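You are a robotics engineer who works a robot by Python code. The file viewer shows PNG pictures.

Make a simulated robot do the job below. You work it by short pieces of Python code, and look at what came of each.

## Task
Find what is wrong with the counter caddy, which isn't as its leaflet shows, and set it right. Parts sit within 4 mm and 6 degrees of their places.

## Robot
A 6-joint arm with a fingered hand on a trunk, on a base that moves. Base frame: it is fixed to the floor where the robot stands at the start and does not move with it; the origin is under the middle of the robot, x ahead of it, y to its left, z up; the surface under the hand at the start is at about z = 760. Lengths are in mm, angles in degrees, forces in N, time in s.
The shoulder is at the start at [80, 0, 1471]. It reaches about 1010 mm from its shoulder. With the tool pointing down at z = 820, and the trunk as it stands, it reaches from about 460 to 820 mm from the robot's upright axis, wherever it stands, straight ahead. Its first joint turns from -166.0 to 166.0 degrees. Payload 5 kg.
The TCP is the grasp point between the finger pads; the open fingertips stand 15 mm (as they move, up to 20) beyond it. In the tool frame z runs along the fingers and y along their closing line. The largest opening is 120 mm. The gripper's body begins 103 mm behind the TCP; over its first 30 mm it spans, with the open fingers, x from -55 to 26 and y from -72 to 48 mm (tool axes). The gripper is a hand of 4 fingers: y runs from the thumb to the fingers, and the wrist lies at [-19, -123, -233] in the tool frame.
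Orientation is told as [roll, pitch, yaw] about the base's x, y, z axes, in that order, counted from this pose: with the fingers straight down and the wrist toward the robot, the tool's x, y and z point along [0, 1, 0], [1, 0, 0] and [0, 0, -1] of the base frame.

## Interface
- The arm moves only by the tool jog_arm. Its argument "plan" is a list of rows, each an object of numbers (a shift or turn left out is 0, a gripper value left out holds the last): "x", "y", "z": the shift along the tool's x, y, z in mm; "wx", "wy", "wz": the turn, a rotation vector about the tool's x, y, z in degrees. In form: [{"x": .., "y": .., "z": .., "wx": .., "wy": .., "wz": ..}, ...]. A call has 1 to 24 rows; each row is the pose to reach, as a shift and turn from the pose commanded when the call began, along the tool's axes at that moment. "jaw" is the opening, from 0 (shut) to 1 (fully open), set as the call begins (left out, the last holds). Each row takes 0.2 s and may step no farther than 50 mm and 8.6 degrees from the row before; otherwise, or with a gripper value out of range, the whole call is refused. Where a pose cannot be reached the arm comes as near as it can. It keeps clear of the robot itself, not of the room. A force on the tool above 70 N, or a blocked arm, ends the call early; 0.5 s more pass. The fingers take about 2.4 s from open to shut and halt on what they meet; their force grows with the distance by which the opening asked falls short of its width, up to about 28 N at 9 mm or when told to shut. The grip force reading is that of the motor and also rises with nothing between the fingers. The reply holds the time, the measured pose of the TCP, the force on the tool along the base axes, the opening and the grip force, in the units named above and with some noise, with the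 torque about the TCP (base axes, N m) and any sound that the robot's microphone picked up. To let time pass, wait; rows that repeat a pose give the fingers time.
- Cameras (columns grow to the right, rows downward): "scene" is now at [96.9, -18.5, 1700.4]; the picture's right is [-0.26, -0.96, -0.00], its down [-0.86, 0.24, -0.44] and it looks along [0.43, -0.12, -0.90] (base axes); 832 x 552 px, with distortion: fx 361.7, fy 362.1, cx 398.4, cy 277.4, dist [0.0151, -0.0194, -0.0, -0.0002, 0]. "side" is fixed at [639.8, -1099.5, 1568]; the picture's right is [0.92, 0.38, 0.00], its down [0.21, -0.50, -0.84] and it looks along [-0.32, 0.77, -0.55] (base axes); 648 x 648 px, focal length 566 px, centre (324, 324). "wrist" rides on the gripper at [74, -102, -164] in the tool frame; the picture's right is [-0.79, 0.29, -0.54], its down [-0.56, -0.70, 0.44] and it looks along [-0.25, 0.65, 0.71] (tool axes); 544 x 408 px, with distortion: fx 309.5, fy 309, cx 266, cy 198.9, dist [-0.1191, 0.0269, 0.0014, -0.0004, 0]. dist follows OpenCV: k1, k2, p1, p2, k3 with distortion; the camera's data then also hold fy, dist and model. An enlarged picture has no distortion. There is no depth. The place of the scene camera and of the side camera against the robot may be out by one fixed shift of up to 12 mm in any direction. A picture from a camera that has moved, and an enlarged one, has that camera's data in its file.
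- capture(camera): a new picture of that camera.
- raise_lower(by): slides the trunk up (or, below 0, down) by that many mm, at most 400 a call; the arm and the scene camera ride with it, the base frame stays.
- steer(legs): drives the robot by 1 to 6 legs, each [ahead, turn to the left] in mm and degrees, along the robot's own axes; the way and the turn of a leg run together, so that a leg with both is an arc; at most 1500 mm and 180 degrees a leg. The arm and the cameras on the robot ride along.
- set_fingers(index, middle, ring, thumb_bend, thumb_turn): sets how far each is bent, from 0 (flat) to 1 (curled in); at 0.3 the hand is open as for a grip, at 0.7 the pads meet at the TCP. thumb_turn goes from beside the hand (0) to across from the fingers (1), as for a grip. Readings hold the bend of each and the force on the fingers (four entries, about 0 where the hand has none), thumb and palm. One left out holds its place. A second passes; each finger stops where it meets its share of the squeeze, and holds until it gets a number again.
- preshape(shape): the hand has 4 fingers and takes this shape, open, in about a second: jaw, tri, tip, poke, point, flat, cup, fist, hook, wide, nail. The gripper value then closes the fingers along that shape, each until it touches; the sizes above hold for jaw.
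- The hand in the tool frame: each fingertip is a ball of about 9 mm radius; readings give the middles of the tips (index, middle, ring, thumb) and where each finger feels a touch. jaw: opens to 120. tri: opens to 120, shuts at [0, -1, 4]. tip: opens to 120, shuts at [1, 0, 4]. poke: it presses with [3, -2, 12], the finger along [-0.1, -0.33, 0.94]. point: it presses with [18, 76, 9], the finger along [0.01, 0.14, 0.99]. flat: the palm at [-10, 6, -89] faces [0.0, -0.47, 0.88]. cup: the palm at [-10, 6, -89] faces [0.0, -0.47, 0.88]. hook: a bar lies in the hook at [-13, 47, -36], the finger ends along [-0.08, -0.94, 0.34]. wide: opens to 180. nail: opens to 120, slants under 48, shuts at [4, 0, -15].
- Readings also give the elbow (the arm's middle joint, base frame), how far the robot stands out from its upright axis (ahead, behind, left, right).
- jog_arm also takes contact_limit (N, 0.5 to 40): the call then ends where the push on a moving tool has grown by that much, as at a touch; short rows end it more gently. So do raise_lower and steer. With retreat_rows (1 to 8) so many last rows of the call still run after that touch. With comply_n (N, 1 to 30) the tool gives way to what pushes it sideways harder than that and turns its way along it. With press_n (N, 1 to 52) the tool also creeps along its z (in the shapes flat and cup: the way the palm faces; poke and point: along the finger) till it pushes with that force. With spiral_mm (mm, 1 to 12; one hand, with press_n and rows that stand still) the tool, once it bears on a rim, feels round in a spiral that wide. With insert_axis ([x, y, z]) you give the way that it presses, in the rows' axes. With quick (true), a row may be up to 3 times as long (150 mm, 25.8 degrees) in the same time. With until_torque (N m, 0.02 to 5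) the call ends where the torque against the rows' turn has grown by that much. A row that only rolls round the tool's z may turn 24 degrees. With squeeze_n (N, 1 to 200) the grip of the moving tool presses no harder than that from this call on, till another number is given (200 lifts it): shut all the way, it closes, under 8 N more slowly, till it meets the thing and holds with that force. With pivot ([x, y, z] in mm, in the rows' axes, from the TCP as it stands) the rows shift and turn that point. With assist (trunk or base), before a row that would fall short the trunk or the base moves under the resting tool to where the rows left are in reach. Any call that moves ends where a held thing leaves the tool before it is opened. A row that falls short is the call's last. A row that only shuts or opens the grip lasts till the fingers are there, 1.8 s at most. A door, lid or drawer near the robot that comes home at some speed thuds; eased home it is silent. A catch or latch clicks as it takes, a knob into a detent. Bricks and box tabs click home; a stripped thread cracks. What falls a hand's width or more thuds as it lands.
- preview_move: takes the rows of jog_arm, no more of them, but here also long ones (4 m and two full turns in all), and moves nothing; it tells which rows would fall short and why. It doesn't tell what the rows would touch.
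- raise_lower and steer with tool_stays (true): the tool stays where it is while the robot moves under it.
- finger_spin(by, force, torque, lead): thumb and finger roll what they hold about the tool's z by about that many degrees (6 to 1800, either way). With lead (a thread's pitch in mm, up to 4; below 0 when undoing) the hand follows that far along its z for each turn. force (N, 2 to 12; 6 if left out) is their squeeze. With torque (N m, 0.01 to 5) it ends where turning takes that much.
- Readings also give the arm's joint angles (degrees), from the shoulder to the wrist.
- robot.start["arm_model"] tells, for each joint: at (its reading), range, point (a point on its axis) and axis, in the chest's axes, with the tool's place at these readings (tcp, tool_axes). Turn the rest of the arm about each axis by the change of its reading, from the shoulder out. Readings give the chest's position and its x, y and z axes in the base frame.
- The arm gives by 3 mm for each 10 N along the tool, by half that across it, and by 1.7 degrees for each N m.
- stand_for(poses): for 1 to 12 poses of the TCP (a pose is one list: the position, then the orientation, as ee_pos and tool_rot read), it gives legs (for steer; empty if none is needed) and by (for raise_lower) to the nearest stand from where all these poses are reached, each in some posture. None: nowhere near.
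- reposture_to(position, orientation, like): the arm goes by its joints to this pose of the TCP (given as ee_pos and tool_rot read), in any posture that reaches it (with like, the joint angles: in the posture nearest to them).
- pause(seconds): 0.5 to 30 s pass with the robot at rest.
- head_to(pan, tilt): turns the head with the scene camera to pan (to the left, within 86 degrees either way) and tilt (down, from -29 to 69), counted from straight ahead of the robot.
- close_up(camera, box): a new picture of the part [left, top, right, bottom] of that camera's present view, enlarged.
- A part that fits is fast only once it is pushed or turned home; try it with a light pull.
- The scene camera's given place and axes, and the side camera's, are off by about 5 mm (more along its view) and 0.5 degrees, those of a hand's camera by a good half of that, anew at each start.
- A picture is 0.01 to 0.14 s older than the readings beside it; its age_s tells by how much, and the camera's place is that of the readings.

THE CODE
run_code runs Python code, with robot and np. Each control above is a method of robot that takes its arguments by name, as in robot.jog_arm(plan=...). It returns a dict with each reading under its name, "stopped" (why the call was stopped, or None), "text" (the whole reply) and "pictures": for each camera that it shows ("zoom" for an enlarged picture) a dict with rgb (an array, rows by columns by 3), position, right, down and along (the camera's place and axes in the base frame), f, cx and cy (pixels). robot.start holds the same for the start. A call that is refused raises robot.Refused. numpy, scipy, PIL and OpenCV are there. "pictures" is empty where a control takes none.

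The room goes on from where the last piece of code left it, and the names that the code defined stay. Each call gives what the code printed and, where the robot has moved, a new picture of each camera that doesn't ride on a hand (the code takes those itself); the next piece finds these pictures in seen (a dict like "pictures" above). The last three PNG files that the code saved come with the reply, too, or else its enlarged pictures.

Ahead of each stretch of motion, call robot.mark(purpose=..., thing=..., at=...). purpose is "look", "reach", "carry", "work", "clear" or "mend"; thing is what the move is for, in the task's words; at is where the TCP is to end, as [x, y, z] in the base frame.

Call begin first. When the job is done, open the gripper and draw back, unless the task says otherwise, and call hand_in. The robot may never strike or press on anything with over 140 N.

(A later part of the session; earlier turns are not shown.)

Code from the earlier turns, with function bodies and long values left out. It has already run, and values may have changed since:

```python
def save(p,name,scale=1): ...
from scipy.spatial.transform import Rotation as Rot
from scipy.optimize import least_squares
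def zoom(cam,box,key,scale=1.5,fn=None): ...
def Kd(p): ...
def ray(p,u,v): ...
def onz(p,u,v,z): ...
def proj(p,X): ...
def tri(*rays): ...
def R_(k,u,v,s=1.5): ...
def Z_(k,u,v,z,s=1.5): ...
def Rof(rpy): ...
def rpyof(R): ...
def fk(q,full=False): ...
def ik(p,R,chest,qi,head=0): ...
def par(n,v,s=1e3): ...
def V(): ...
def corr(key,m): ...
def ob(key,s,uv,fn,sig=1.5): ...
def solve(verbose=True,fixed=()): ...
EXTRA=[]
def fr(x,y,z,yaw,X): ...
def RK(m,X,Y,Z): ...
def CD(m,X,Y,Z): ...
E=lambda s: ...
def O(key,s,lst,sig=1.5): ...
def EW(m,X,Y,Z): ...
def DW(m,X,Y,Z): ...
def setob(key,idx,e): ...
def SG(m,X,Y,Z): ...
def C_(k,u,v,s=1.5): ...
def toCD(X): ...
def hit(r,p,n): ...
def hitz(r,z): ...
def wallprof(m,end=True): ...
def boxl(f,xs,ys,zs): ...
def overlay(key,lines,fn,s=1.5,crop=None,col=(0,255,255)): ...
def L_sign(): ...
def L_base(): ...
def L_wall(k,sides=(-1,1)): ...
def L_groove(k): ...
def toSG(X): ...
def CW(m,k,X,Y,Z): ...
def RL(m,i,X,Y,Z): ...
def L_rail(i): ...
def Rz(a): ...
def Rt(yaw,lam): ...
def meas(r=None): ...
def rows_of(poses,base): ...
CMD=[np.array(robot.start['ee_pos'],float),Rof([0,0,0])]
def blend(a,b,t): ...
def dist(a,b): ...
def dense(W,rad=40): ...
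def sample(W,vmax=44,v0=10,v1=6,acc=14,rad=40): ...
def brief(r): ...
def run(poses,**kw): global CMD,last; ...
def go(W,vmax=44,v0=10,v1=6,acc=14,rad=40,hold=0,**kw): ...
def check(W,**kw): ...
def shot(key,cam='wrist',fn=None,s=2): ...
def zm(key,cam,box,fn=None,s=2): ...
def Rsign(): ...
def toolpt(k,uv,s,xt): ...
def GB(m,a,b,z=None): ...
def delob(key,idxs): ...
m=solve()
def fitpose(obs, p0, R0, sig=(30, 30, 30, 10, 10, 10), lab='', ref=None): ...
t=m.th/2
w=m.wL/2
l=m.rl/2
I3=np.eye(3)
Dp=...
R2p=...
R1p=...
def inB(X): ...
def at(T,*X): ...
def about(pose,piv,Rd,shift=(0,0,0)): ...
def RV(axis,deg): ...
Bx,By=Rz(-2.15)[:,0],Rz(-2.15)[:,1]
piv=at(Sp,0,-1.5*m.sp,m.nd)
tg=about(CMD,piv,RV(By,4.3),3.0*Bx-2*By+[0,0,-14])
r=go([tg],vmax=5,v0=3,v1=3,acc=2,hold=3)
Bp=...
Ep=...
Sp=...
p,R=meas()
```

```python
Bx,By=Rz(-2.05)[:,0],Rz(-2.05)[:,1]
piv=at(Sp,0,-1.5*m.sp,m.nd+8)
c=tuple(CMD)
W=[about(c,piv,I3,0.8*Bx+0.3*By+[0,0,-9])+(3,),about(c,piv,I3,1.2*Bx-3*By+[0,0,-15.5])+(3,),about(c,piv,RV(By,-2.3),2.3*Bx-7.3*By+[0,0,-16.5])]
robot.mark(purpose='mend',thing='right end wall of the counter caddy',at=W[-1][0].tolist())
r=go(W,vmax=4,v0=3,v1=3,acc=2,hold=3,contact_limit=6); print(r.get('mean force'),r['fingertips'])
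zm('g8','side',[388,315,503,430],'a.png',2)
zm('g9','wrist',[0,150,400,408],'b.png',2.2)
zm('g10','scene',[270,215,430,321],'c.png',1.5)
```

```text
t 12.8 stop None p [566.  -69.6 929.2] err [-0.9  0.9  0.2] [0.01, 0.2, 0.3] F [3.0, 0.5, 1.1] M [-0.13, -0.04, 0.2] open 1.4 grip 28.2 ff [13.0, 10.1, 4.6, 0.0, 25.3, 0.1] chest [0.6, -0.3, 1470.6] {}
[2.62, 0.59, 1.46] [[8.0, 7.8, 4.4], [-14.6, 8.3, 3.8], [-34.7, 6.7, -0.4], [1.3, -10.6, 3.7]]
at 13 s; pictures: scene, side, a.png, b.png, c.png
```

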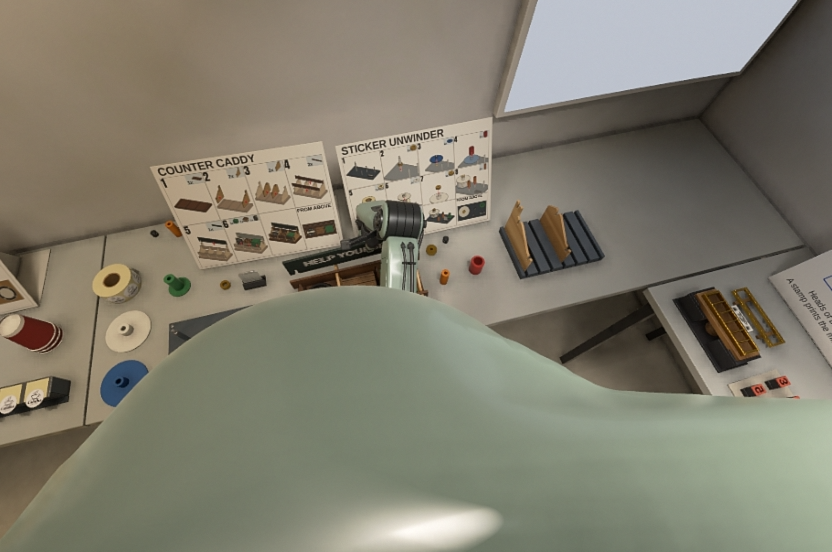

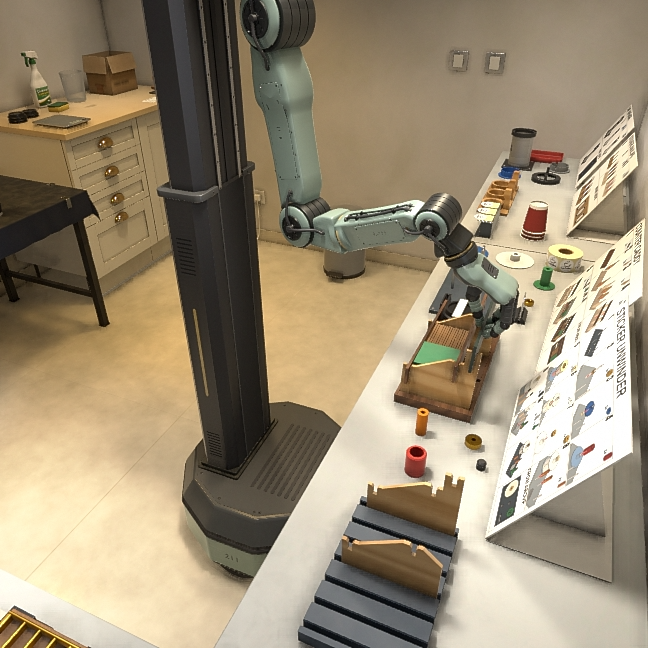

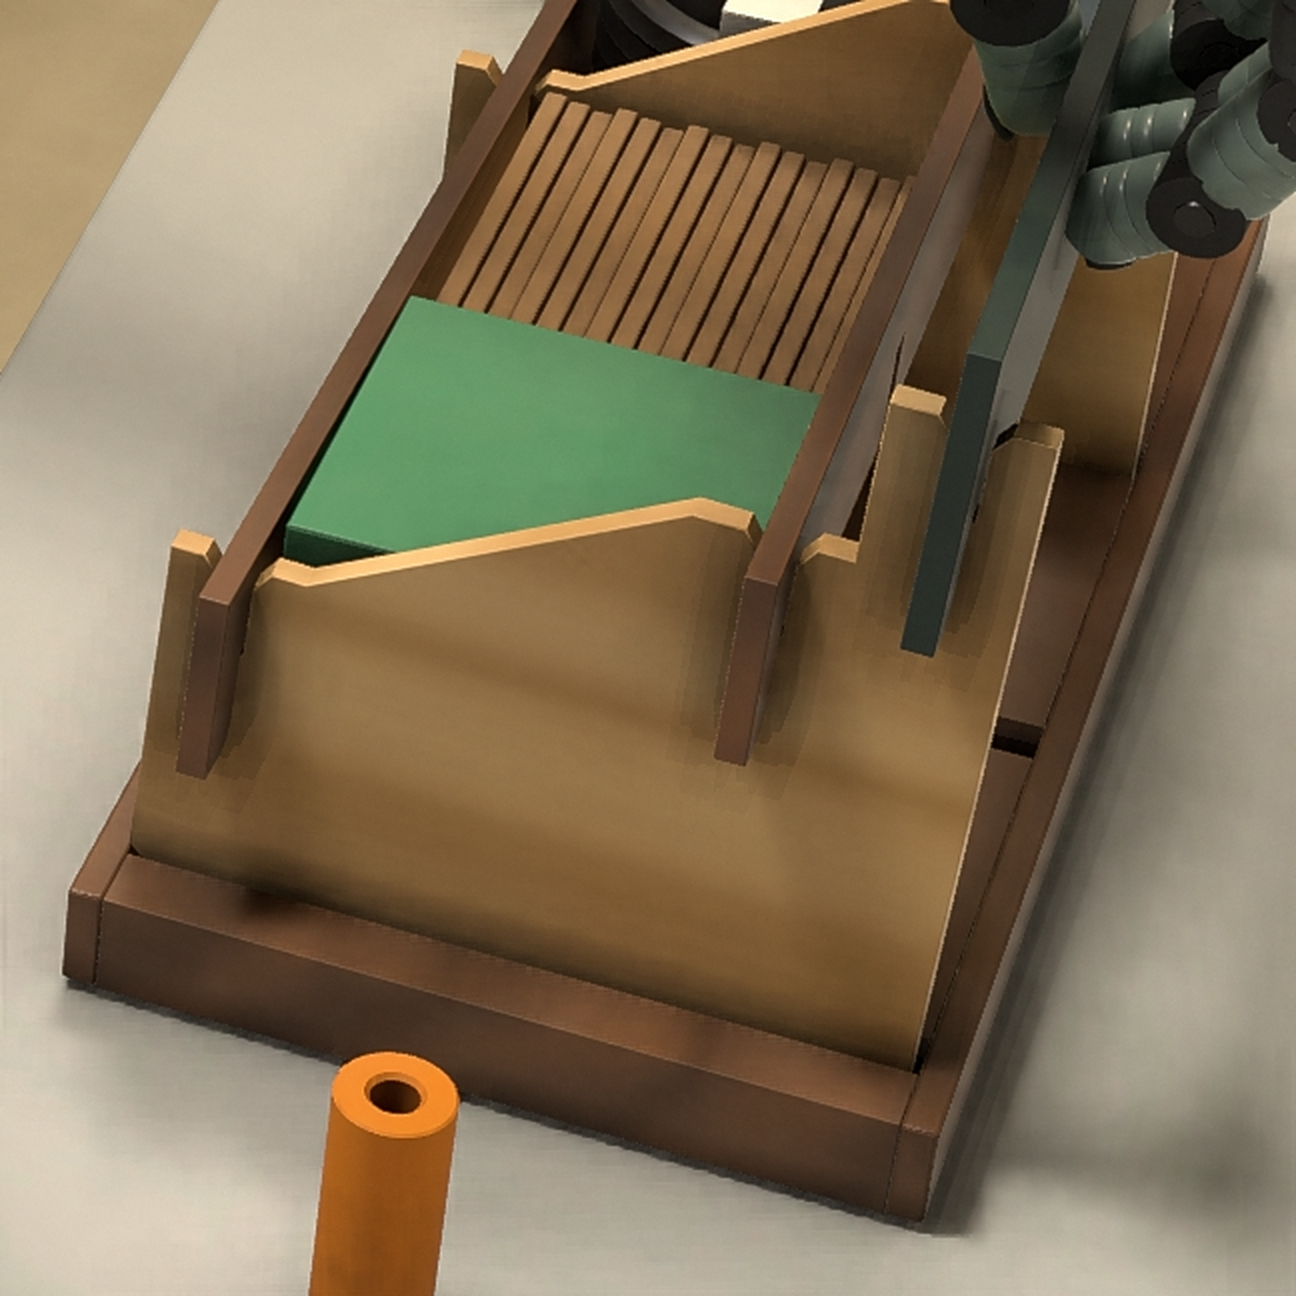

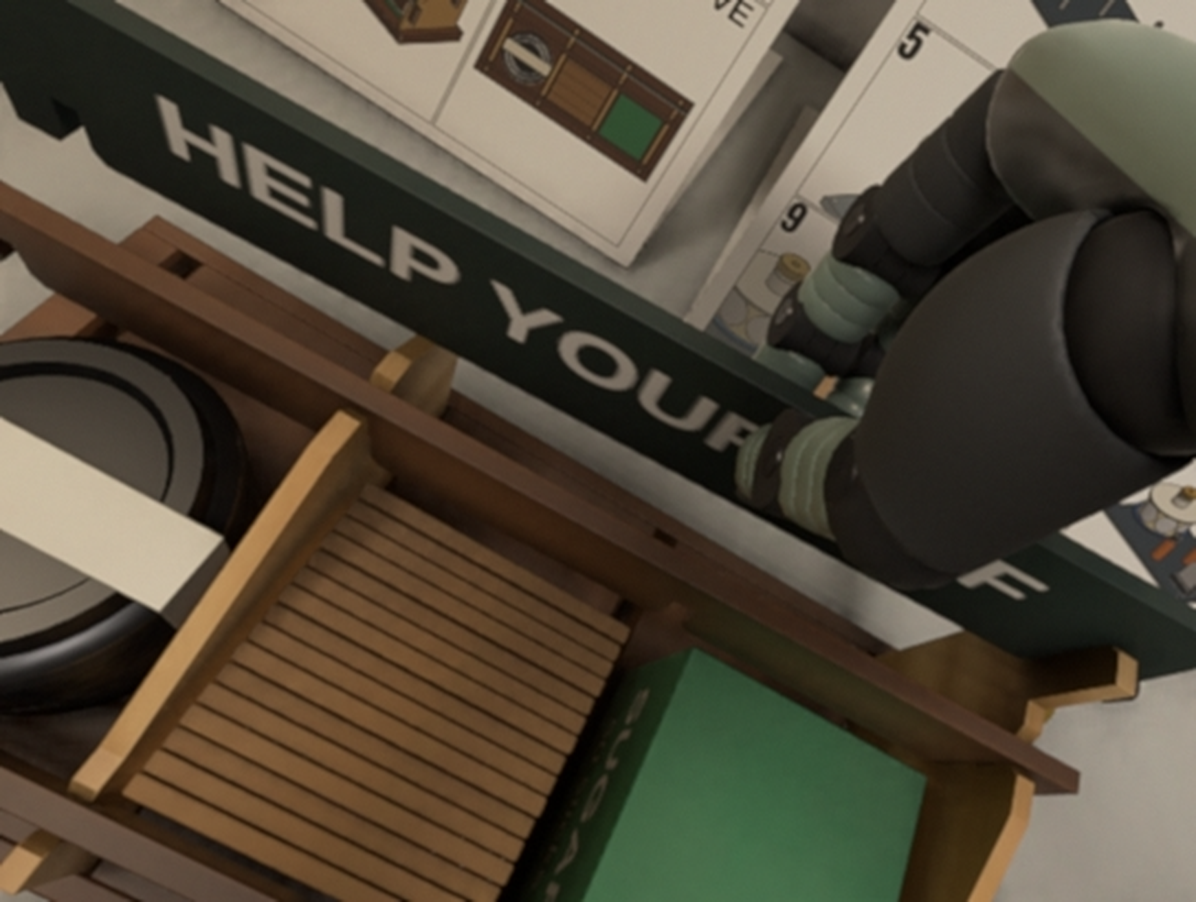

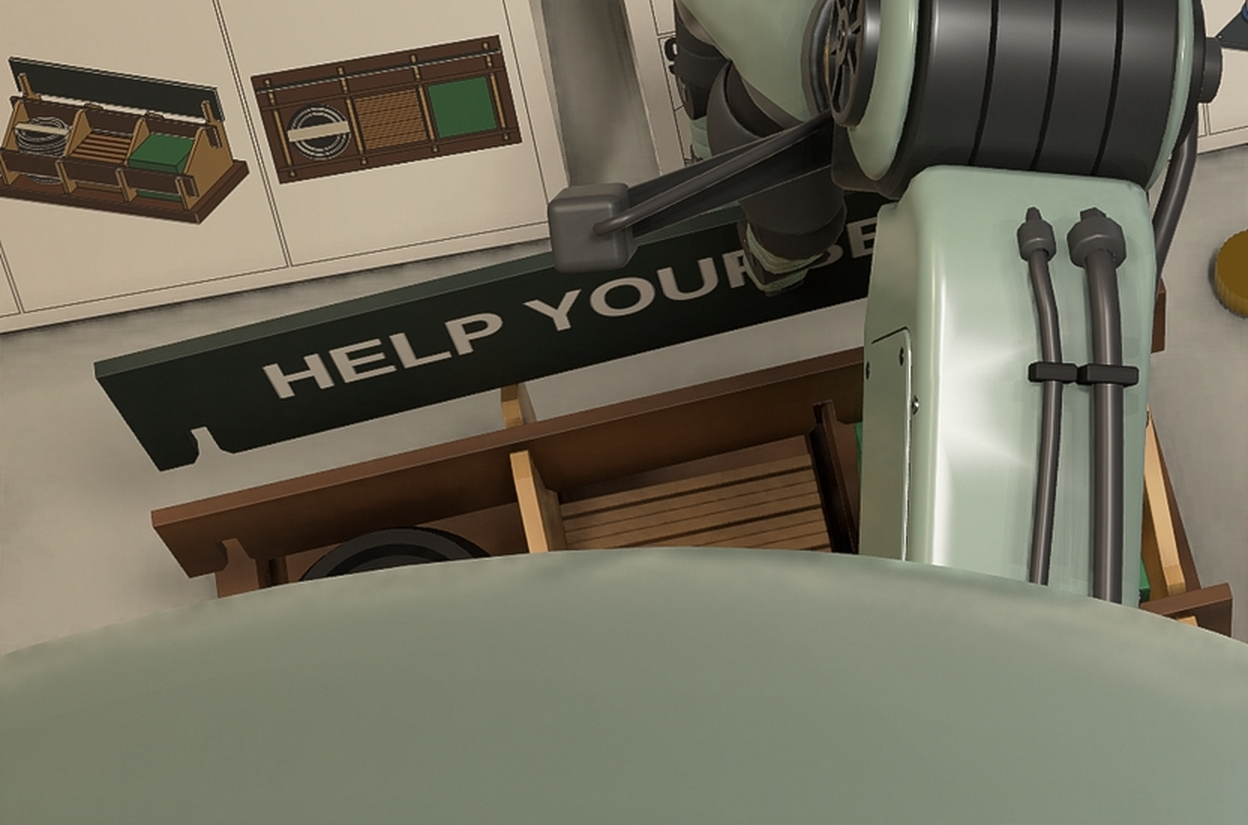

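```python
Ep=fitpose([('g8',2,(170,544),(-w,-t,m.h1)),('g8',2,(309,586),(m.xs,-t,m.h1)),('g8',2,(695,514),(m.xe,-t,m.h2)),('g8',2,(855,563),(m.xt,-t,m.h2)),('g8',2,(888,402),(m.xt,-t,m.h3)),('g8',2,(1059,446),(w,-t,m.h3)),
  ('g9',2.2,(1115,699),(m.xt,t,m.h3)),('g9',2.2,(1136,696),(m.xt,-t,m.h3)),('g10',1.5,(1185,591),(m.n1+6.4,-t,m.h1),3),('g10',1.5,(1169,595),(m.n1+6.4,t,m.h1),3)],at(Bp,0,-1.5*m.sp,m.bf),Bp[1],sig=(5,.6,10,5,10,.4),lab='end wall',ref=Bp[1])
print('end wall foot in base',inB(at(Ep,-w,0,0)),inB(at(Ep,w,0,0)),'groove',-1.5*m.sp,'notch',inB(at(Ep,m.n3,0,m.h3-m.nd)))
Sp=fitpose([('g8',2,(967,352),(-t,-l,m.sh_)),('g8',2,(1000,361),(t,-l,m.sh_)),('g8',2,(901,648),(-t,-l,0)),('g8',2,(934,657),(t,-l,0)),('g10',1.5,(95,377),(-t,l,m.sh_)),('g10',1.5,(95,362),(t,l,m.sh_)),('g10',1.5,(161,471),(-t,l,0)),('g9',2.2,(52,98),(-t,1.5*m.sp+m.nw/2,m.nd))],CD(m,m.n3,0,130),I3,lab='sign')
print('sign notch',inB(at(Sp,0,-1.5*m.sp,m.nd)))
p,R=meas(); print('sign in hand',R.T@(Sp[0]-p),Rot.from_matrix(Sp[1]@(R@Rt(0,7).T).T).as_euler('xyz',degrees=True))
R1p=fitpose([('g8',2,(199,598),(-t,-l,m.rh)),('g8',2,(228,605),(t,-l,m.rh)),('g8',2,(176,771),(-t,-l,0)),('g8',2,(205,779),(t,-l,0)),('g10',1.5,(1227,583),(t,-l,m.rh)),('g10',1.5,(1231,598),(-t,-l,m.rh))],RL(m,0,0,0,3),Bp[1],sig=(3,10,10,3,3,1),lab='front rail')
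print('front rail notch',inB(at(R1p,0,-1.5*m.sp,m.nd)),'wall notch',inB(at(Ep,m.n1,0,m.h1-m.nd)))
zm('g11','side',[388,350,448,410],'a.png',1.5)
```

```text
end wall p [ 498.2 -172.4  779. ] rot xyz [0.66, 2.19, 0.08] sd [0.4, 0.56, 0.26, 0.3, 0.19, 0.28] res [1.1, 1.5, 1.4, 1.6, 0.1, 2.0, 8.0, 1.3, 2.4, 2.7]
end wall foot in base [ -75.7 -149.4   22.1] [  73.5 -149.2   16.3] groove -149.18504003777218 notch [  64.6 -150.5  144.9]
sign p [564.6 -29.2 880.2] rot xyz [-2.49, 2.11, -0.64] sd [0.34, 0.49, 0.74, 0.14, 0.29, 0.12] res [0.4, 0.3, 0.3, 0.5, 1.3, 0.7, 0.4, 1.9]
sign notch [  64.6 -151.5  146.6]
sign in hand [34.2  0.9 53.5] [-2.4 -0.1 -1.3]
front rail p [441.5 -23.4 808.9] rot xyz [-2.84, 1.1, -1.32] sd [2.3, 0.74, 2.27, 0.84, 0.51, 0.79] res [0.2, 0.4, 0.2, 0.1, 0.2, 0.5]
front rail notch [ -60.8 -150.2   76.2] wall notch [ -60.8 -149.9   75. ]
at 13 s; pictures: a.png
```

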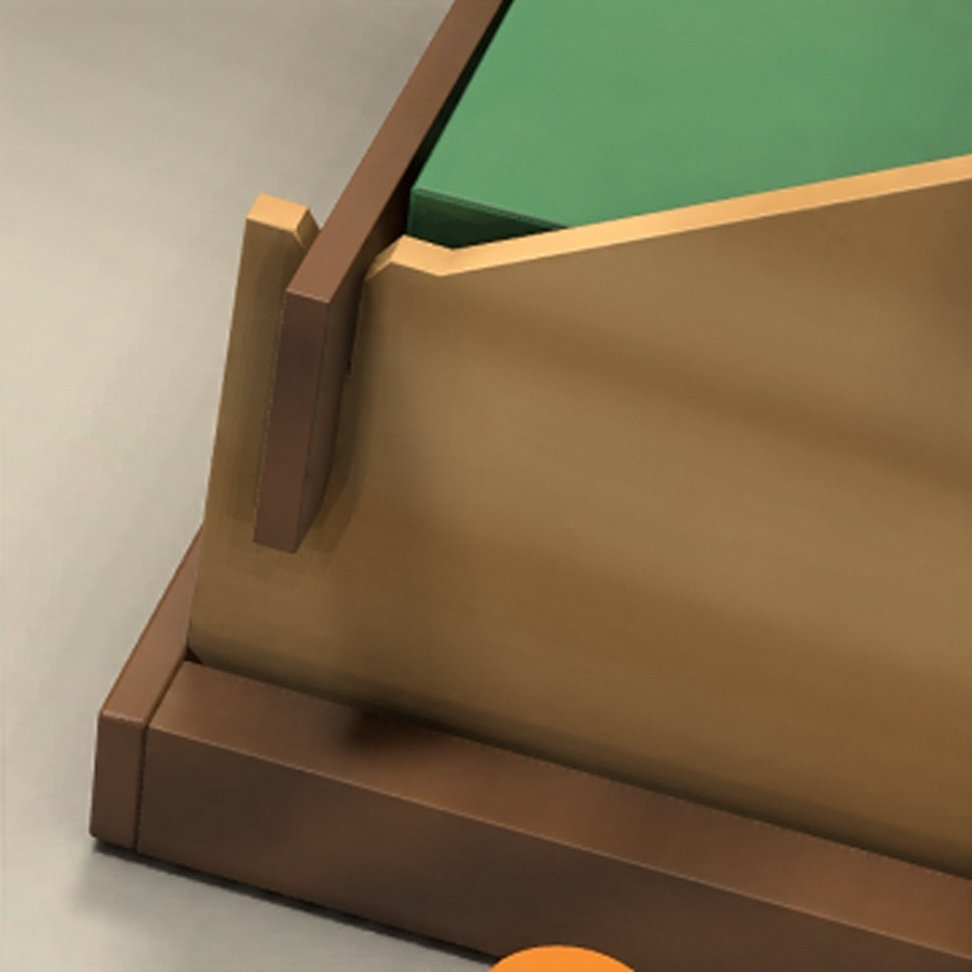

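```python
zm('g12','scene',[395,255,445,305],'a.png',1.5)
def LW(T,end=True): return [[at(T,x,s*t,z) for x,z in wallprof(m,end)] for s in (-1,1)]
def LB(T): return boxl(lambda *a:at(T,*a),(-m.bD/2,m.bD/2),(-m.bL/2,m.bL/2),(0,m.bH))
def LG(T,k): return [[at(T,x,(1.5-k)*m.sp+y,m.bH) for x,y in [(-m.gx,-m.gc),(m.gx,-m.gc),(m.gx,m.gc),(-m.gx,m.gc),(-m.gx,-m.gc)]]]
overlay('g12',LW(Ep)+LB(Bp)+LG(Bp,3),'a.png',1.6)
overlay('g11',LW(Ep)+LB(Bp)+LG(Bp,3),'b.png',1.6)
zm('g13','side',[450,380,500,430])
overlay('g13',LW(Ep)+LB(Bp)+LG(Bp,3),'c.png',1.6)
```

```text
at 13 s; pictures: a.png, b.png, c.png
```

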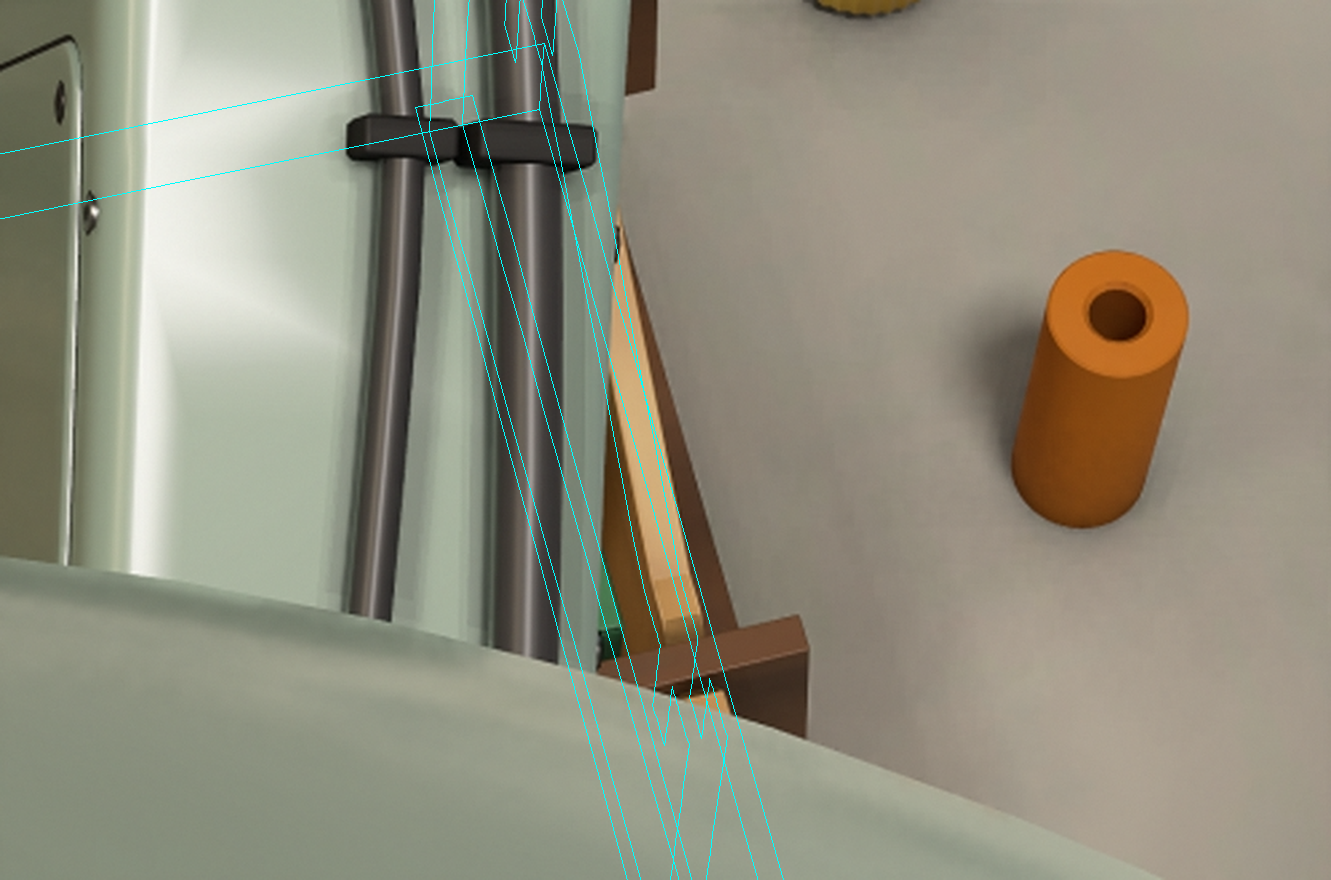

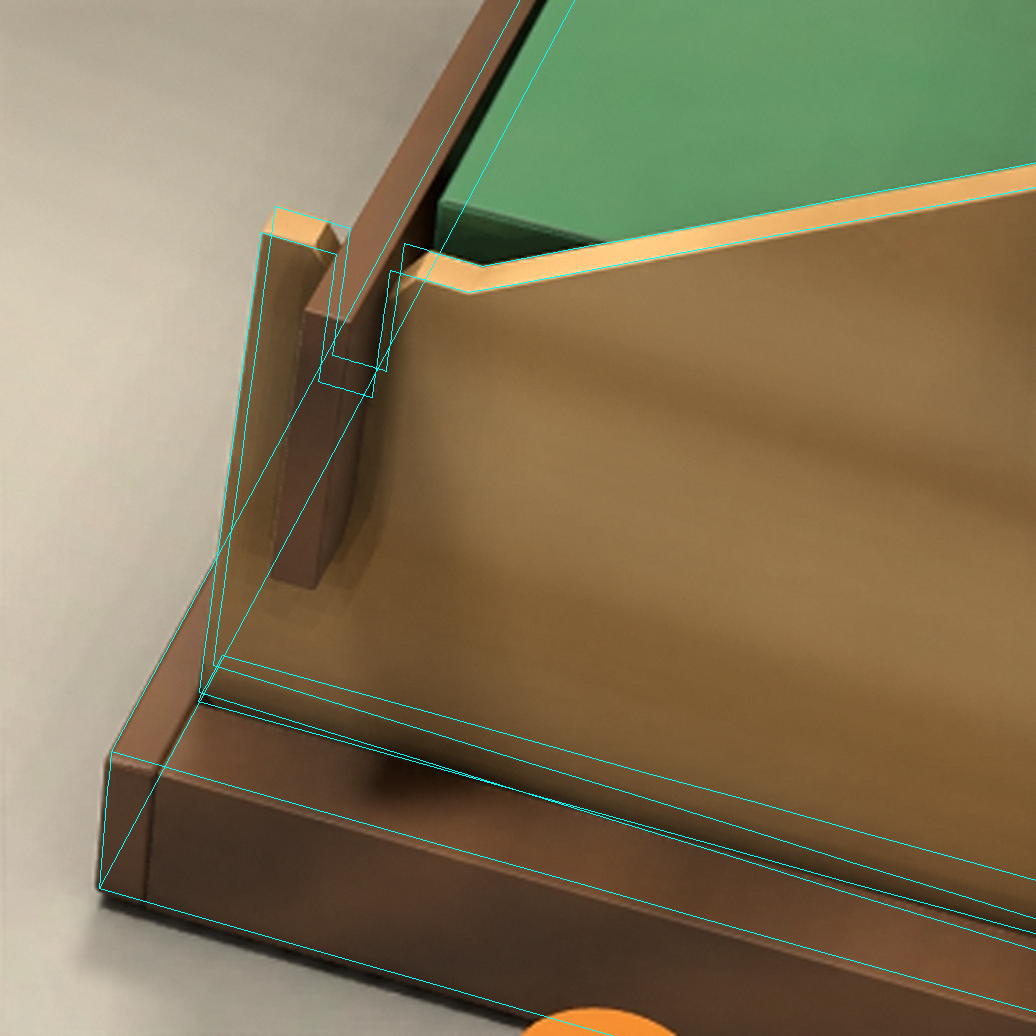

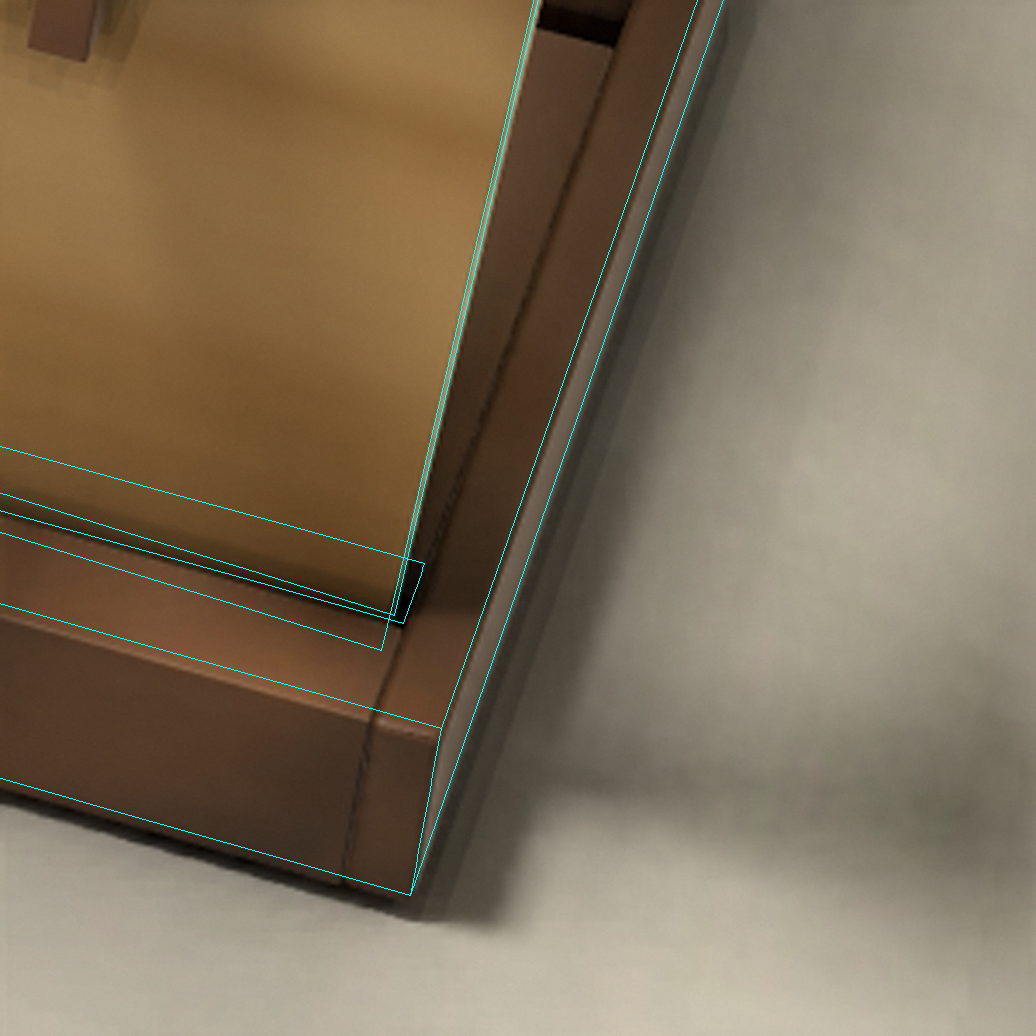

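```python
EXTRA.clear()
for n,v in dict(cx2=504.7,cy2=-24,cyaw2=-2.05,e1=20,e2=-50).items(): par(n,v)
def C2(m,X,Y,Z): return fr(m.cx2,m.cy2,m.tz,m.cyaw2,(X,Y,Z))
O('g11',1.6,[((103,762),'C2(m,-m.bD/2,-m.bL/2,m.bH)'),((97,892),'C2(m,-m.bD/2,-m.bL/2,0)'),((198,705),'C2(m,-m.gx,-1.5*m.sp-m.gc,m.bH)'),((155,775),'C2(m,-m.gx,-m.bL/2,m.bH)')],4)
O('g13',1.6,[((442,740),'C2(m,m.bD/2,-m.bL/2,m.bH)'),((412,903),'C2(m,m.bD/2,-m.bL/2,0)'),((403,628),'C2(m,m.gx,-1.5*m.sp-m.gc,m.bH)'),((372,720),'C2(m,m.gx,-m.bL/2,m.bH)'),((613,46),'C2(m,m.gx,-.5*m.sp-m.gc,m.bH)')],4)
O('g5',2,[((1275,180),'C2(m,m.bD/2,m.bL/2,m.bH)'),((1044,728),'C2(m,m.gx,-.5*m.sp+m.gc,m.bH)'),((1035,758),'C2(m,m.gx,-.5*m.sp-m.gc,m.bH)'),((1234,206),'C2(m,m.gx,1.5*m.sp+m.gc,m.bH)'),((1226,229),'C2(m,m.gx,1.5*m.sp-m.gc,m.bH)')],2)
O('g3',2,[((147,821),'C2(m,-m.gx,-1.5*m.sp+m.gc,m.bH)'),((932,1038),'C2(m,m.gx,-1.5*m.sp+m.gc,m.bH)'),((129,853),'C2(m,-m.gx,-1.5*m.sp-m.gc,m.bH)'),((919,1073),'C2(m,m.gx,-1.5*m.sp-m.gc,m.bH)')],2)
O('g6',2.2,[((197,238),'C2(m,m.bD/2,m.bL/2,m.bH)'),((217,270),'C2(m,m.gx,1.5*m.sp+m.gc,m.bH)'),((243,283),'C2(m,m.gx,1.5*m.sp-m.gc,m.bH)'),((673,529),'C2(m,m.gx,-.5*m.sp+m.gc,m.bH)'),((692,540),'C2(m,m.gx,-.5*m.sp-m.gc,m.bH)')],3)
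O('g9',2.2,[((159,215),'C2(m,m.bD/2,m.bL/2,m.bH)'),((178,248),'C2(m,m.gx,1.5*m.sp+m.gc,m.bH)'),((204,262),'C2(m,m.gx,1.5*m.sp-m.gc,m.bH)')],3)
O('g12',1.6,[((622,228),'C2(m,m.e1,-m.bL/2,m.bH)'),((737,625),'C2(m,m.e2,-m.bL/2,m.bH)')],4)
m=solve()
t=m.th/2; w=m.wL/2; l=m.rl/2
Bp=(C2(m,0,0,0),Rz(m.cyaw2))
Ep=fitpose([('g8',2,(170,544),(-w,-t,m.h1)),('g8',2,(309,586),(m.xs,-t,m.h1)),('g8',2,(695,514),(m.xe,-t,m.h2)),('g8',2,(855,563),(m.xt,-t,m.h2)),('g8',2,(888,402),(m.xt,-t,m.h3)),('g8',2,(1059,446),(w,-t,m.h3)),
  ('g9',2.2,(1136,696),(m.xt,-t,m.h3),4),('g12',1.6,(692,572),(m.xs,-t,m.h1),4),('g12',1.6,(653,580),(m.xs,t,m.h1),4)],at(Bp,0,-1.5*m.sp,m.bf),Bp[1],sig=(5,3,10,5,10,1),lab='end wall',ref=Bp[1])
print('end wall foot in base',inB(at(Ep,-w,0,0)),inB(at(Ep,w,0,0)),'groove',-1.5*m.sp,'notch',inB(at(Ep,m.n3,0,m.h3-m.nd)))
```

```text
c2 10 rms 0.9 []
c3 14 rms 0.5 []
g11 4 rms 1.1 []
g12 2 rms 1.5 []
g13 5 rms 0.6 []
g3 4 rms 0.5 []
g5 5 rms 0.8 []
g6 5 rms 2.0 []
g9 3 rms 0.8 []
h1 2 rms 1.0 []
h2 4 rms 1.1 []
r1 5 rms 0.9 []
r3 24 rms 0.5 []
r4 16 rms 1.0 []
r5 43 rms 0.8 []
s2 7 rms 1.2 []
s3 26 rms 0.7 []
w0 1 rms 2.2 []
w1a 5 rms 1.0 []
w1b 10 rms 1.6 [(np.int64(6), [0.7, -4.4])]
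side_t0 -1.49(3.1), side_w0 -0.08(0.1), side_t1 -0.49(2.9), side_w1 -0.11(0.1), side_t2 -1.40(4.3), side_w2 0.25(0.1), scene_t0 0.63(3.1), scene_w0 -0.20(0.1), scene_t1 0.12(2.9), scene_w1 -0.16(0.1), scene_t2 4.38(3.7), scene_w2 -0.14(0.1), wrist_t0 1.96(1.9), wrist_w0 0.04(0.2), wrist_t1 -1.52(1.2), wrist_w1 -0.07(0.2), wrist_t2 -2.44(1.4), wrist_w2 -0.14(0.1), sh0 -1.18(2.9), sh1 -2.56(3.2), sh2 -1.51(3.2), tz 763.21(1.5), rx 442.70(1.3), ry -488.04(2.2), ryaw -0.97(0.2), rL 168.47(0.6), rH 21.91(0.4), rp 37.81(0.1), re 13.87(0.2), rw 7.46(0.4), rc 1.63(0.2), rf 3.89(0.5), cx 500.80(1.0), cy -24.66(2.0), cyaw -0.58(0.1), bL 337.60(1.3), bD 163.84(0.6), bH 21.82(0.3), wL 149.18(0.6), th 5.59(0.1), h1 73.08(0.5), h2 113.06(0.6), h3 147.65(0.7), n1 -61.78(0.3), n2 32.86(0.2), n3 60.76(0.3), nw 6.77(0.2), nd 19.75(0.2), xs -48.66(0.3), xe 17.09(0.2), xt 45.94(0.2), eX 89.31(0.4), eY -0.38(0.3), eT -0.00(0.2), dX 89.34(0.4), dY -0.08(0.4), dT -0.16(0.3), bf 9.68(0.5), sp 99.42(0.4), rl 334.07(1.3), rh 39.19(0.3), rz1 43.63(0.9), rz2 83.63(0.5), sh_ 61.10(0.4), sz 118.58(0.6), sT -5.50(0.2), sYaw -4.25(0.1), hb 87.98(0.6), sLean -2.41(0.2), sX 1.21(0.3), sY 4.80(0.4), lean 2.79(0.2), ry1 2.52(1.0), ry2 4.03(0.4), gx 75.19(0.3), gc 5.07(0.2), gX -14.39(0.3), gY -99.83(0.6), gZ 96.63(0.7), gW 81.06(0.6), gD 80.19(0.6), gYaw -0.18(0.3), cx2 504.90(1.0), cy2 -26.63(2.0), cyaw2 -2.10(0.2), e1 45.15(0.8), e2 -26.59(0.8)
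end wall p [ 498.1 -177.   781.7] rot xyz [-0.14, 2.33, -0.33] sd [0.44, 1.64, 0.32, 0.91, 0.2, 0.55] res [0.9, 1.4, 0.7, 1.2, 1.4, 1.2, 1.1, 0.5, 0.2]
end wall foot in base [ -75.8 -150.    21.5] [  73.2 -150.9   15.5] groove -149.12329200656242 notch [  64.6 -150.3  143.8]
at 13 s; pictures: none, as the robot has not moved
```

```python
Bx,By=Bp[1][:,0],Bp[1][:,1]
piv=at(Bp,60.8,-150,150)
c=tuple(CMD)
W=[about(c,piv,RV(By,1.8),0.3*Bx+0.7*By+[0,0,7])+(2,),about(c,piv,RV(By,1.8),1.3*Bx+1*By+[0,0,10])]
robot.mark(purpose='mend',thing='right end wall of the counter caddy',at=W[-1][0].tolist())
r=go(W,vmax=4,v0=3,v1=3,acc=2,hold=3); print(r.get('mean force'),r['fingertips'])
zm('g14','side',[388,315,503,430],'a.png',2)
```

```text
t 14.3 stop None p [567.  -68.8 939.4] err [-1.8  0.8  0.5] [0.13, 0.0, -0.01] F [1.6, 1.0, -1.2] M [0.05, -0.07, 0.11] open 1.3 grip 27.5 ff [15.5, 8.8, 2.1, 0.1, 25.4, 0.0] chest [0.5, -0.4, 1470.6] {}
[0.68, 0.44, -1.57] [[2.6, 8.3, 4.4], [-15.0, 7.2, 3.8], [-34.8, 6.0, 0.3], [-0.5, -11.0, 3.3]]
at 14 s; pictures: scene, side, a.png
```

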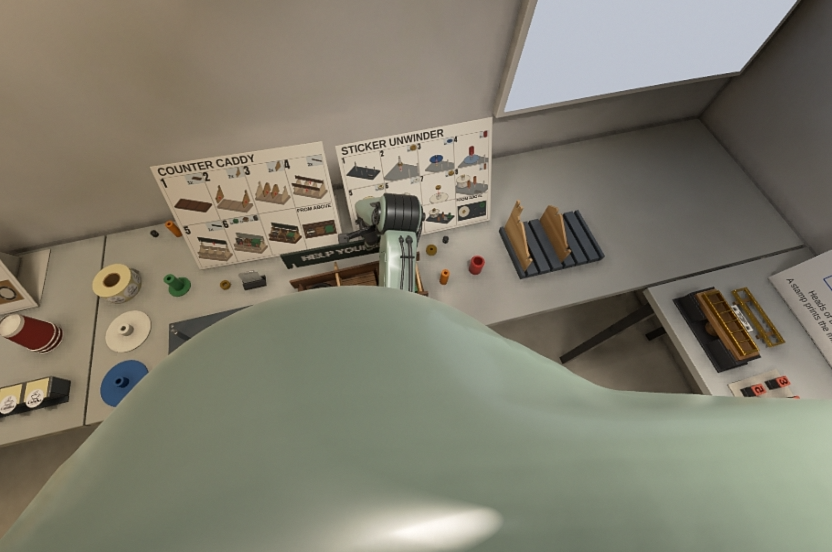

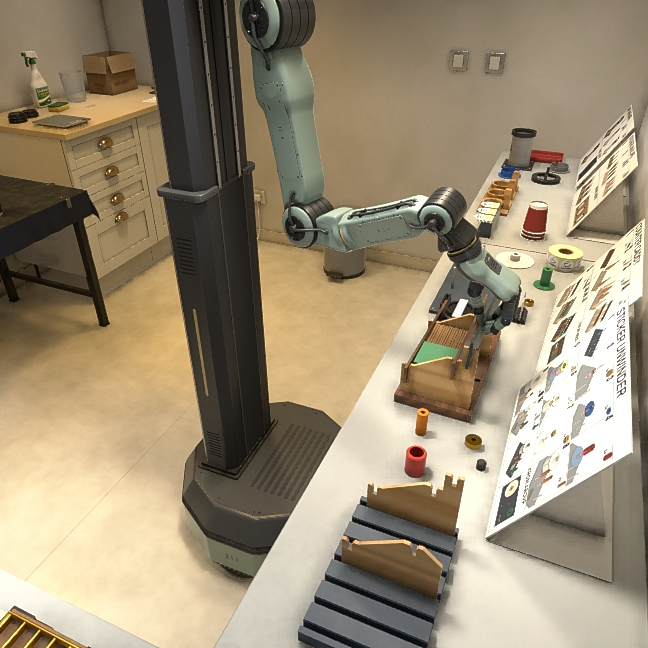

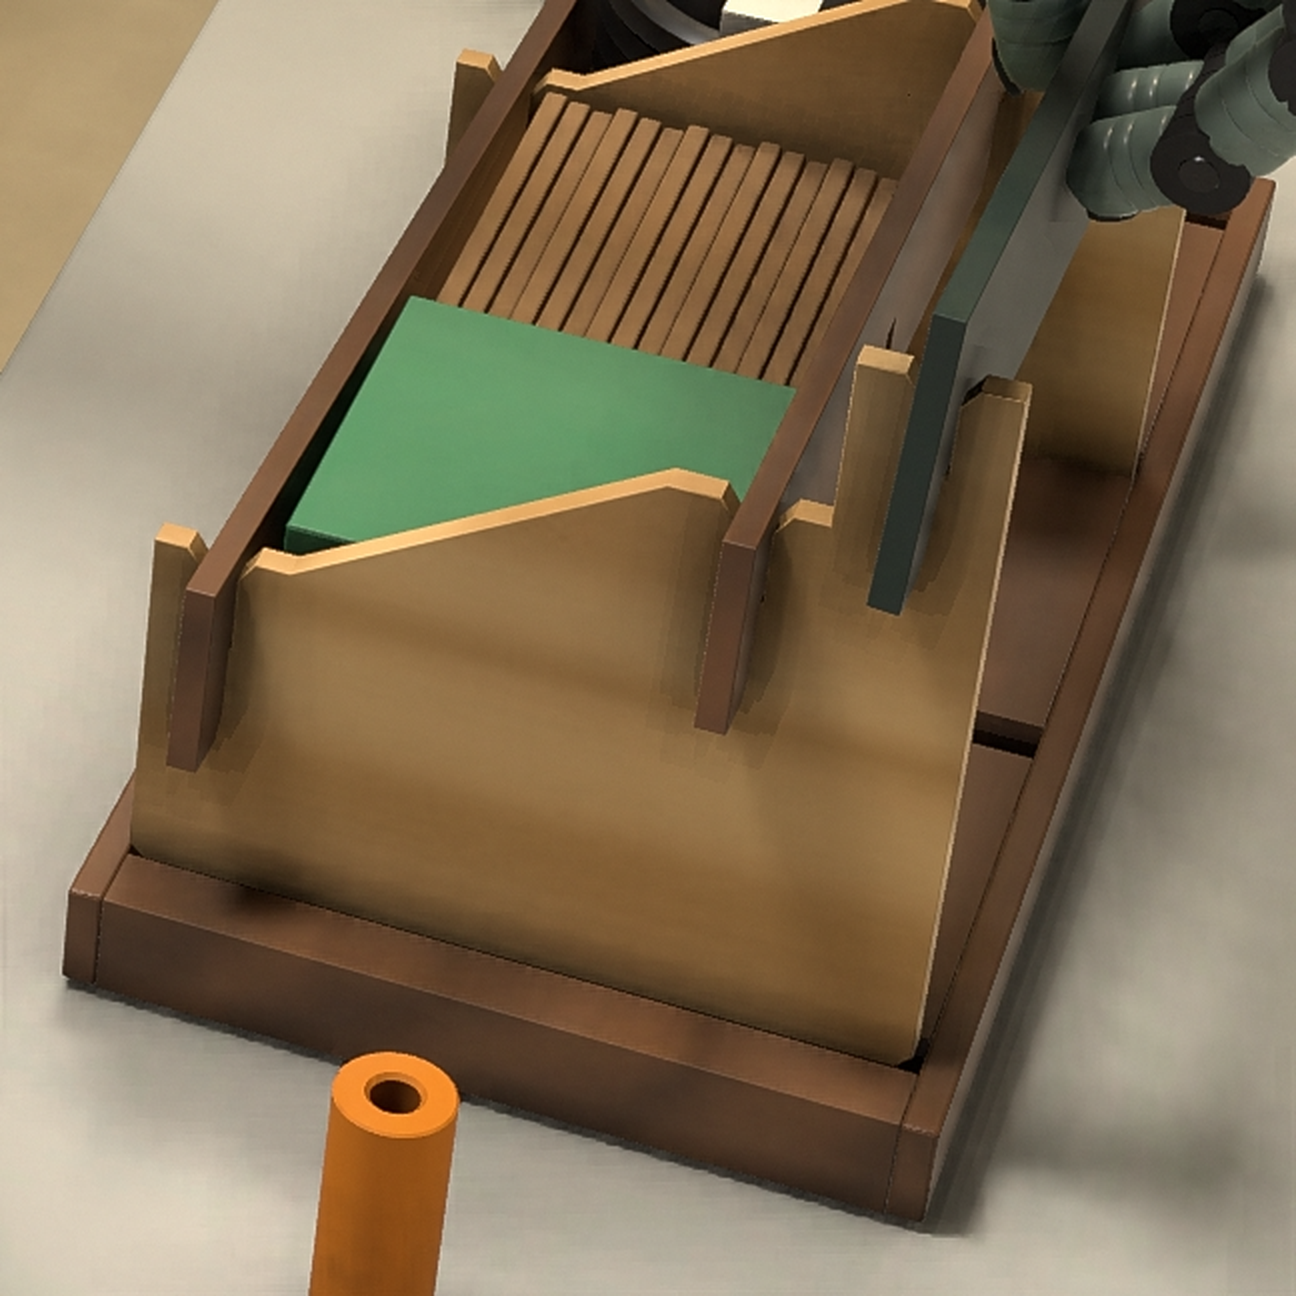

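```python
piv=at(Bp,59,-148,152)
c=tuple(CMD)
W=[about(c,piv,RV(By,-0.6),2.6*Bx+[0,0,0])+(1,),about(c,piv,RV(By,-0.6),2.6*Bx+[0,0,-7])+(2,),about(c,piv,RV(By,-1.2),2.4*Bx-1*By+[0,0,-13])]
robot.mark(purpose='mend',thing='right end wall of the counter caddy',at=W[-1][0].tolist())
r=go(W,vmax=2.5,v0=2,v1=2,acc=2,hold=3,contact_limit=3.5); print(r.get('mean force'),r['fingertips'])
zm('g15','side',[388,315,503,430],'a.png',2)
```

```text
t 16.2 stop stopped in row 7: the force on the tool changed by as much as was asked; the commanded pose now lies on the row's line, as far along as the tool got p [570.3 -68.4 930.3] err [0. 0. 0.] [0.0, 0.0, 0.0] F [-0.5, 0.5, -0.3] M [0.02, -0.01, 0.03] open 1.3 grip 27.7 ff [12.7, 9.0, 1.7, 0.0, 23.6, 0.1] chest [0.4, -0.4, 1470.6] {}
time: 16.2
ee_pos: [570.3, -68.4, 930.3]
tool_rot: [6.9, 3.2, 0.0]
wrist_force: [-0.5, 0.5, -0.3]
moment: [0.02, -0.01, 0.03]
opening: 1.3
grasp_force: 27.7
shape: jaw
bend: [0.7, 0.71, 0.71, 0.68, 1.0]
finger forces: [12.7, 9.0, 1.7, 0.0, 23.6, 0.1]
fingertips: [[7.5, 9.0, 5.1], [-13.5, 6.8, 4.1], [-36.3, 7.2, -0.6], [-0.7, -11.2, 3.6]]
touch: [[8.0, 2.8, 3.8], [-13.7, 0.9, 4.0], [-35.6, -1.0, -1.7], [-2.6, -4.0, 3.4]]
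joint angles: [17.1, 4.5, 0.0, 108.7, 15.0, -82.1, -12.7]
elbow: [148.2, -18.9, 1068.8]
joints allow a turn about the tool's z of: [90.0, -90.0]
trunk travel left (down, up): [-750.0, 90.0]
robot x, y, heading: [-4.5, 0.4, 0.3]
stands out: [631.0, 296.0, 338.0, 338.0]
chest position: [0.4, -0.4, 1470.6]
chest axes: [[1.0, -0.0001, -0.0001], [0.0001, 1.0, 0.0], [0.0001, 0.0, 1.0]]
head pan, tilt: [-15.4, 63.6]
stopped in row 7: the force on the tool changed by as much as was asked; the commanded pose now lies on the row's line, as far along as the tool got
None [[7.5, 9.0, 5.1], [-13.5, 6.8, 4.1], [-36.3, 7.2, -0.6], [-0.7, -11.2, 3.6]]
at 16 s; pictures: scene, side, a.png
```

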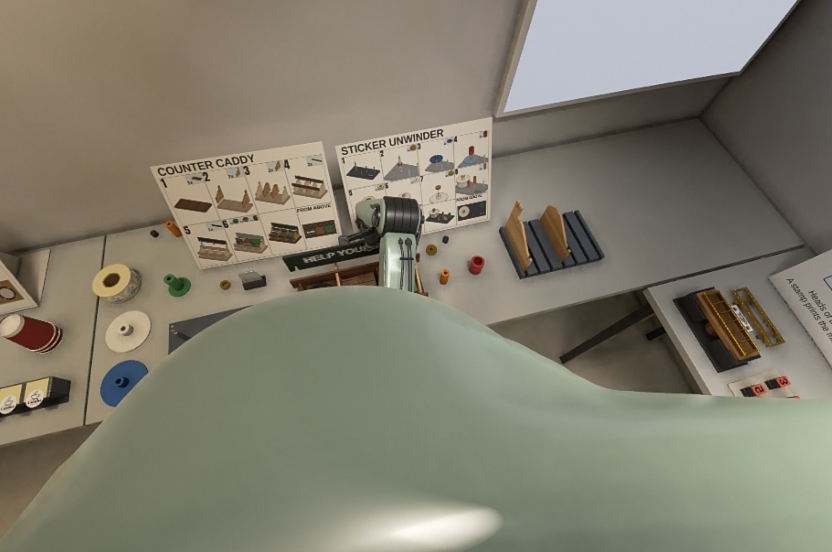

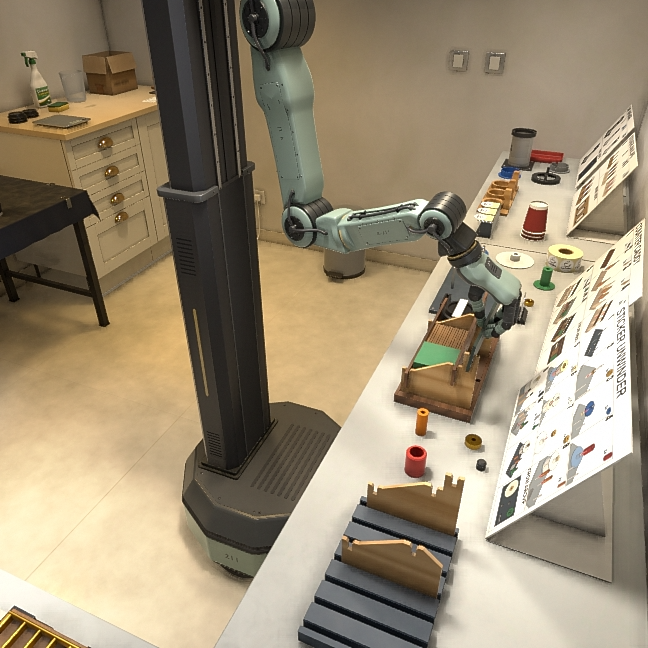

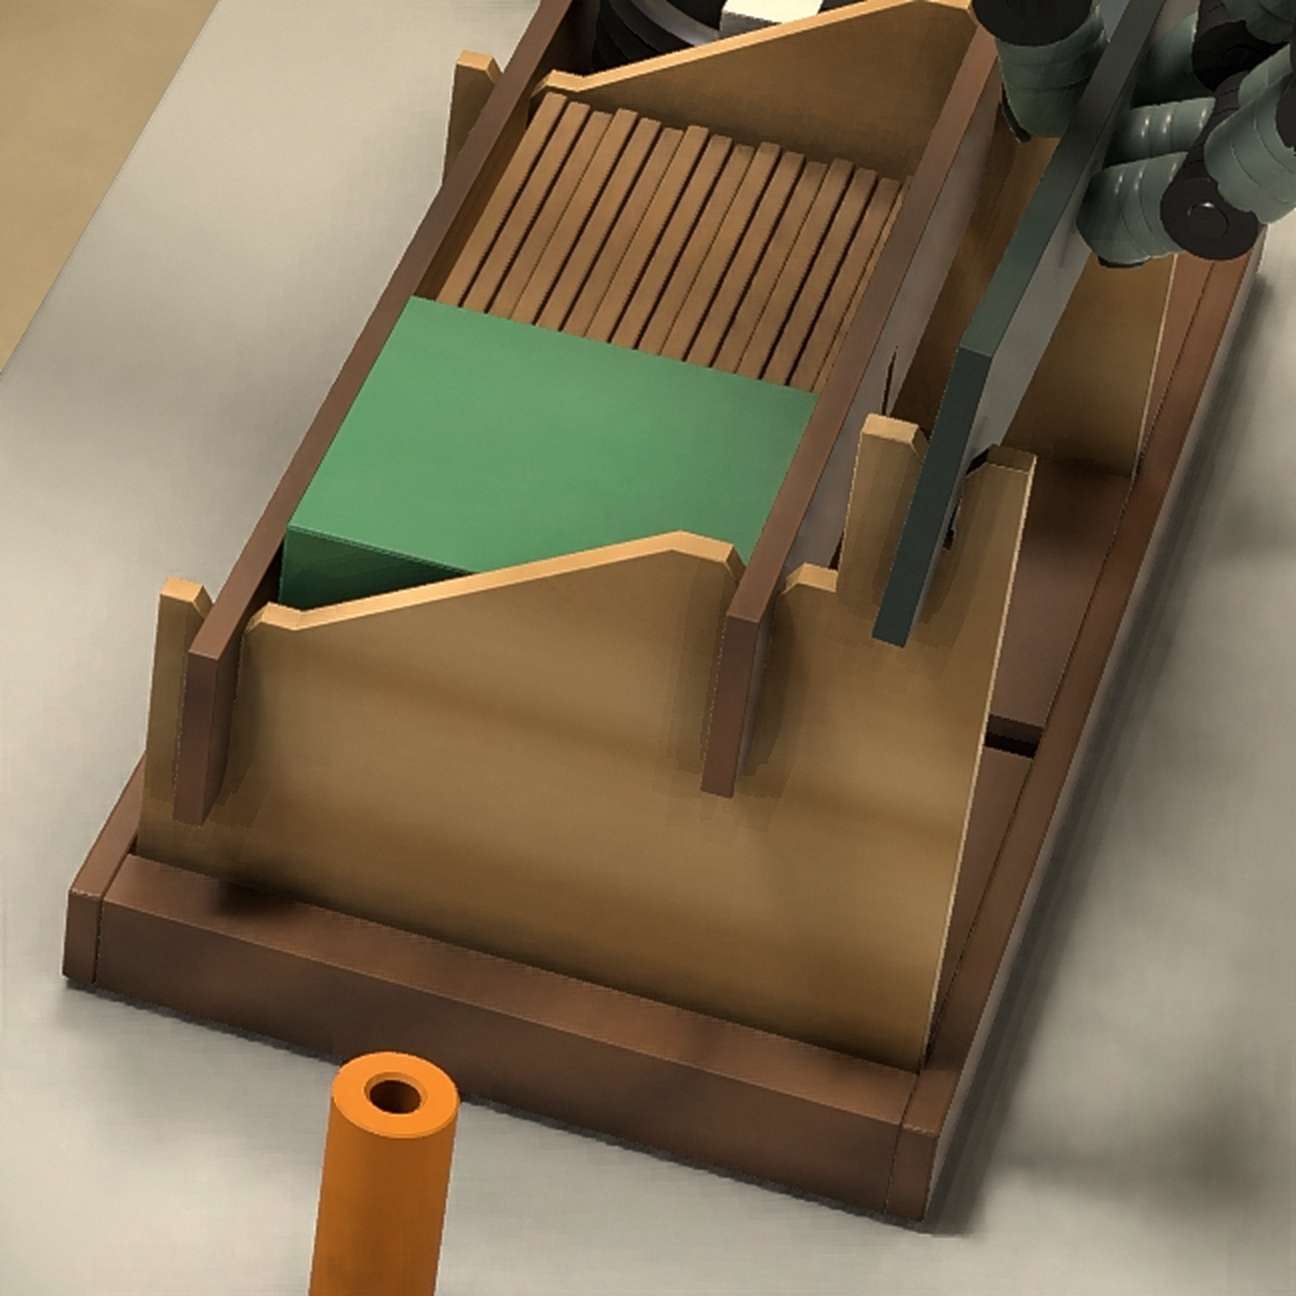

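```python
zm('g16','scene',[270,215,430,321],'b.png',1.5)
zm('g17','wrist',[0,150,400,408],'c.png',2.2)
zm('g18','side',[450,335,495,385],'a.png',1.5)
```

```text
at 16 s; pictures: b.png, c.png, a.png
```

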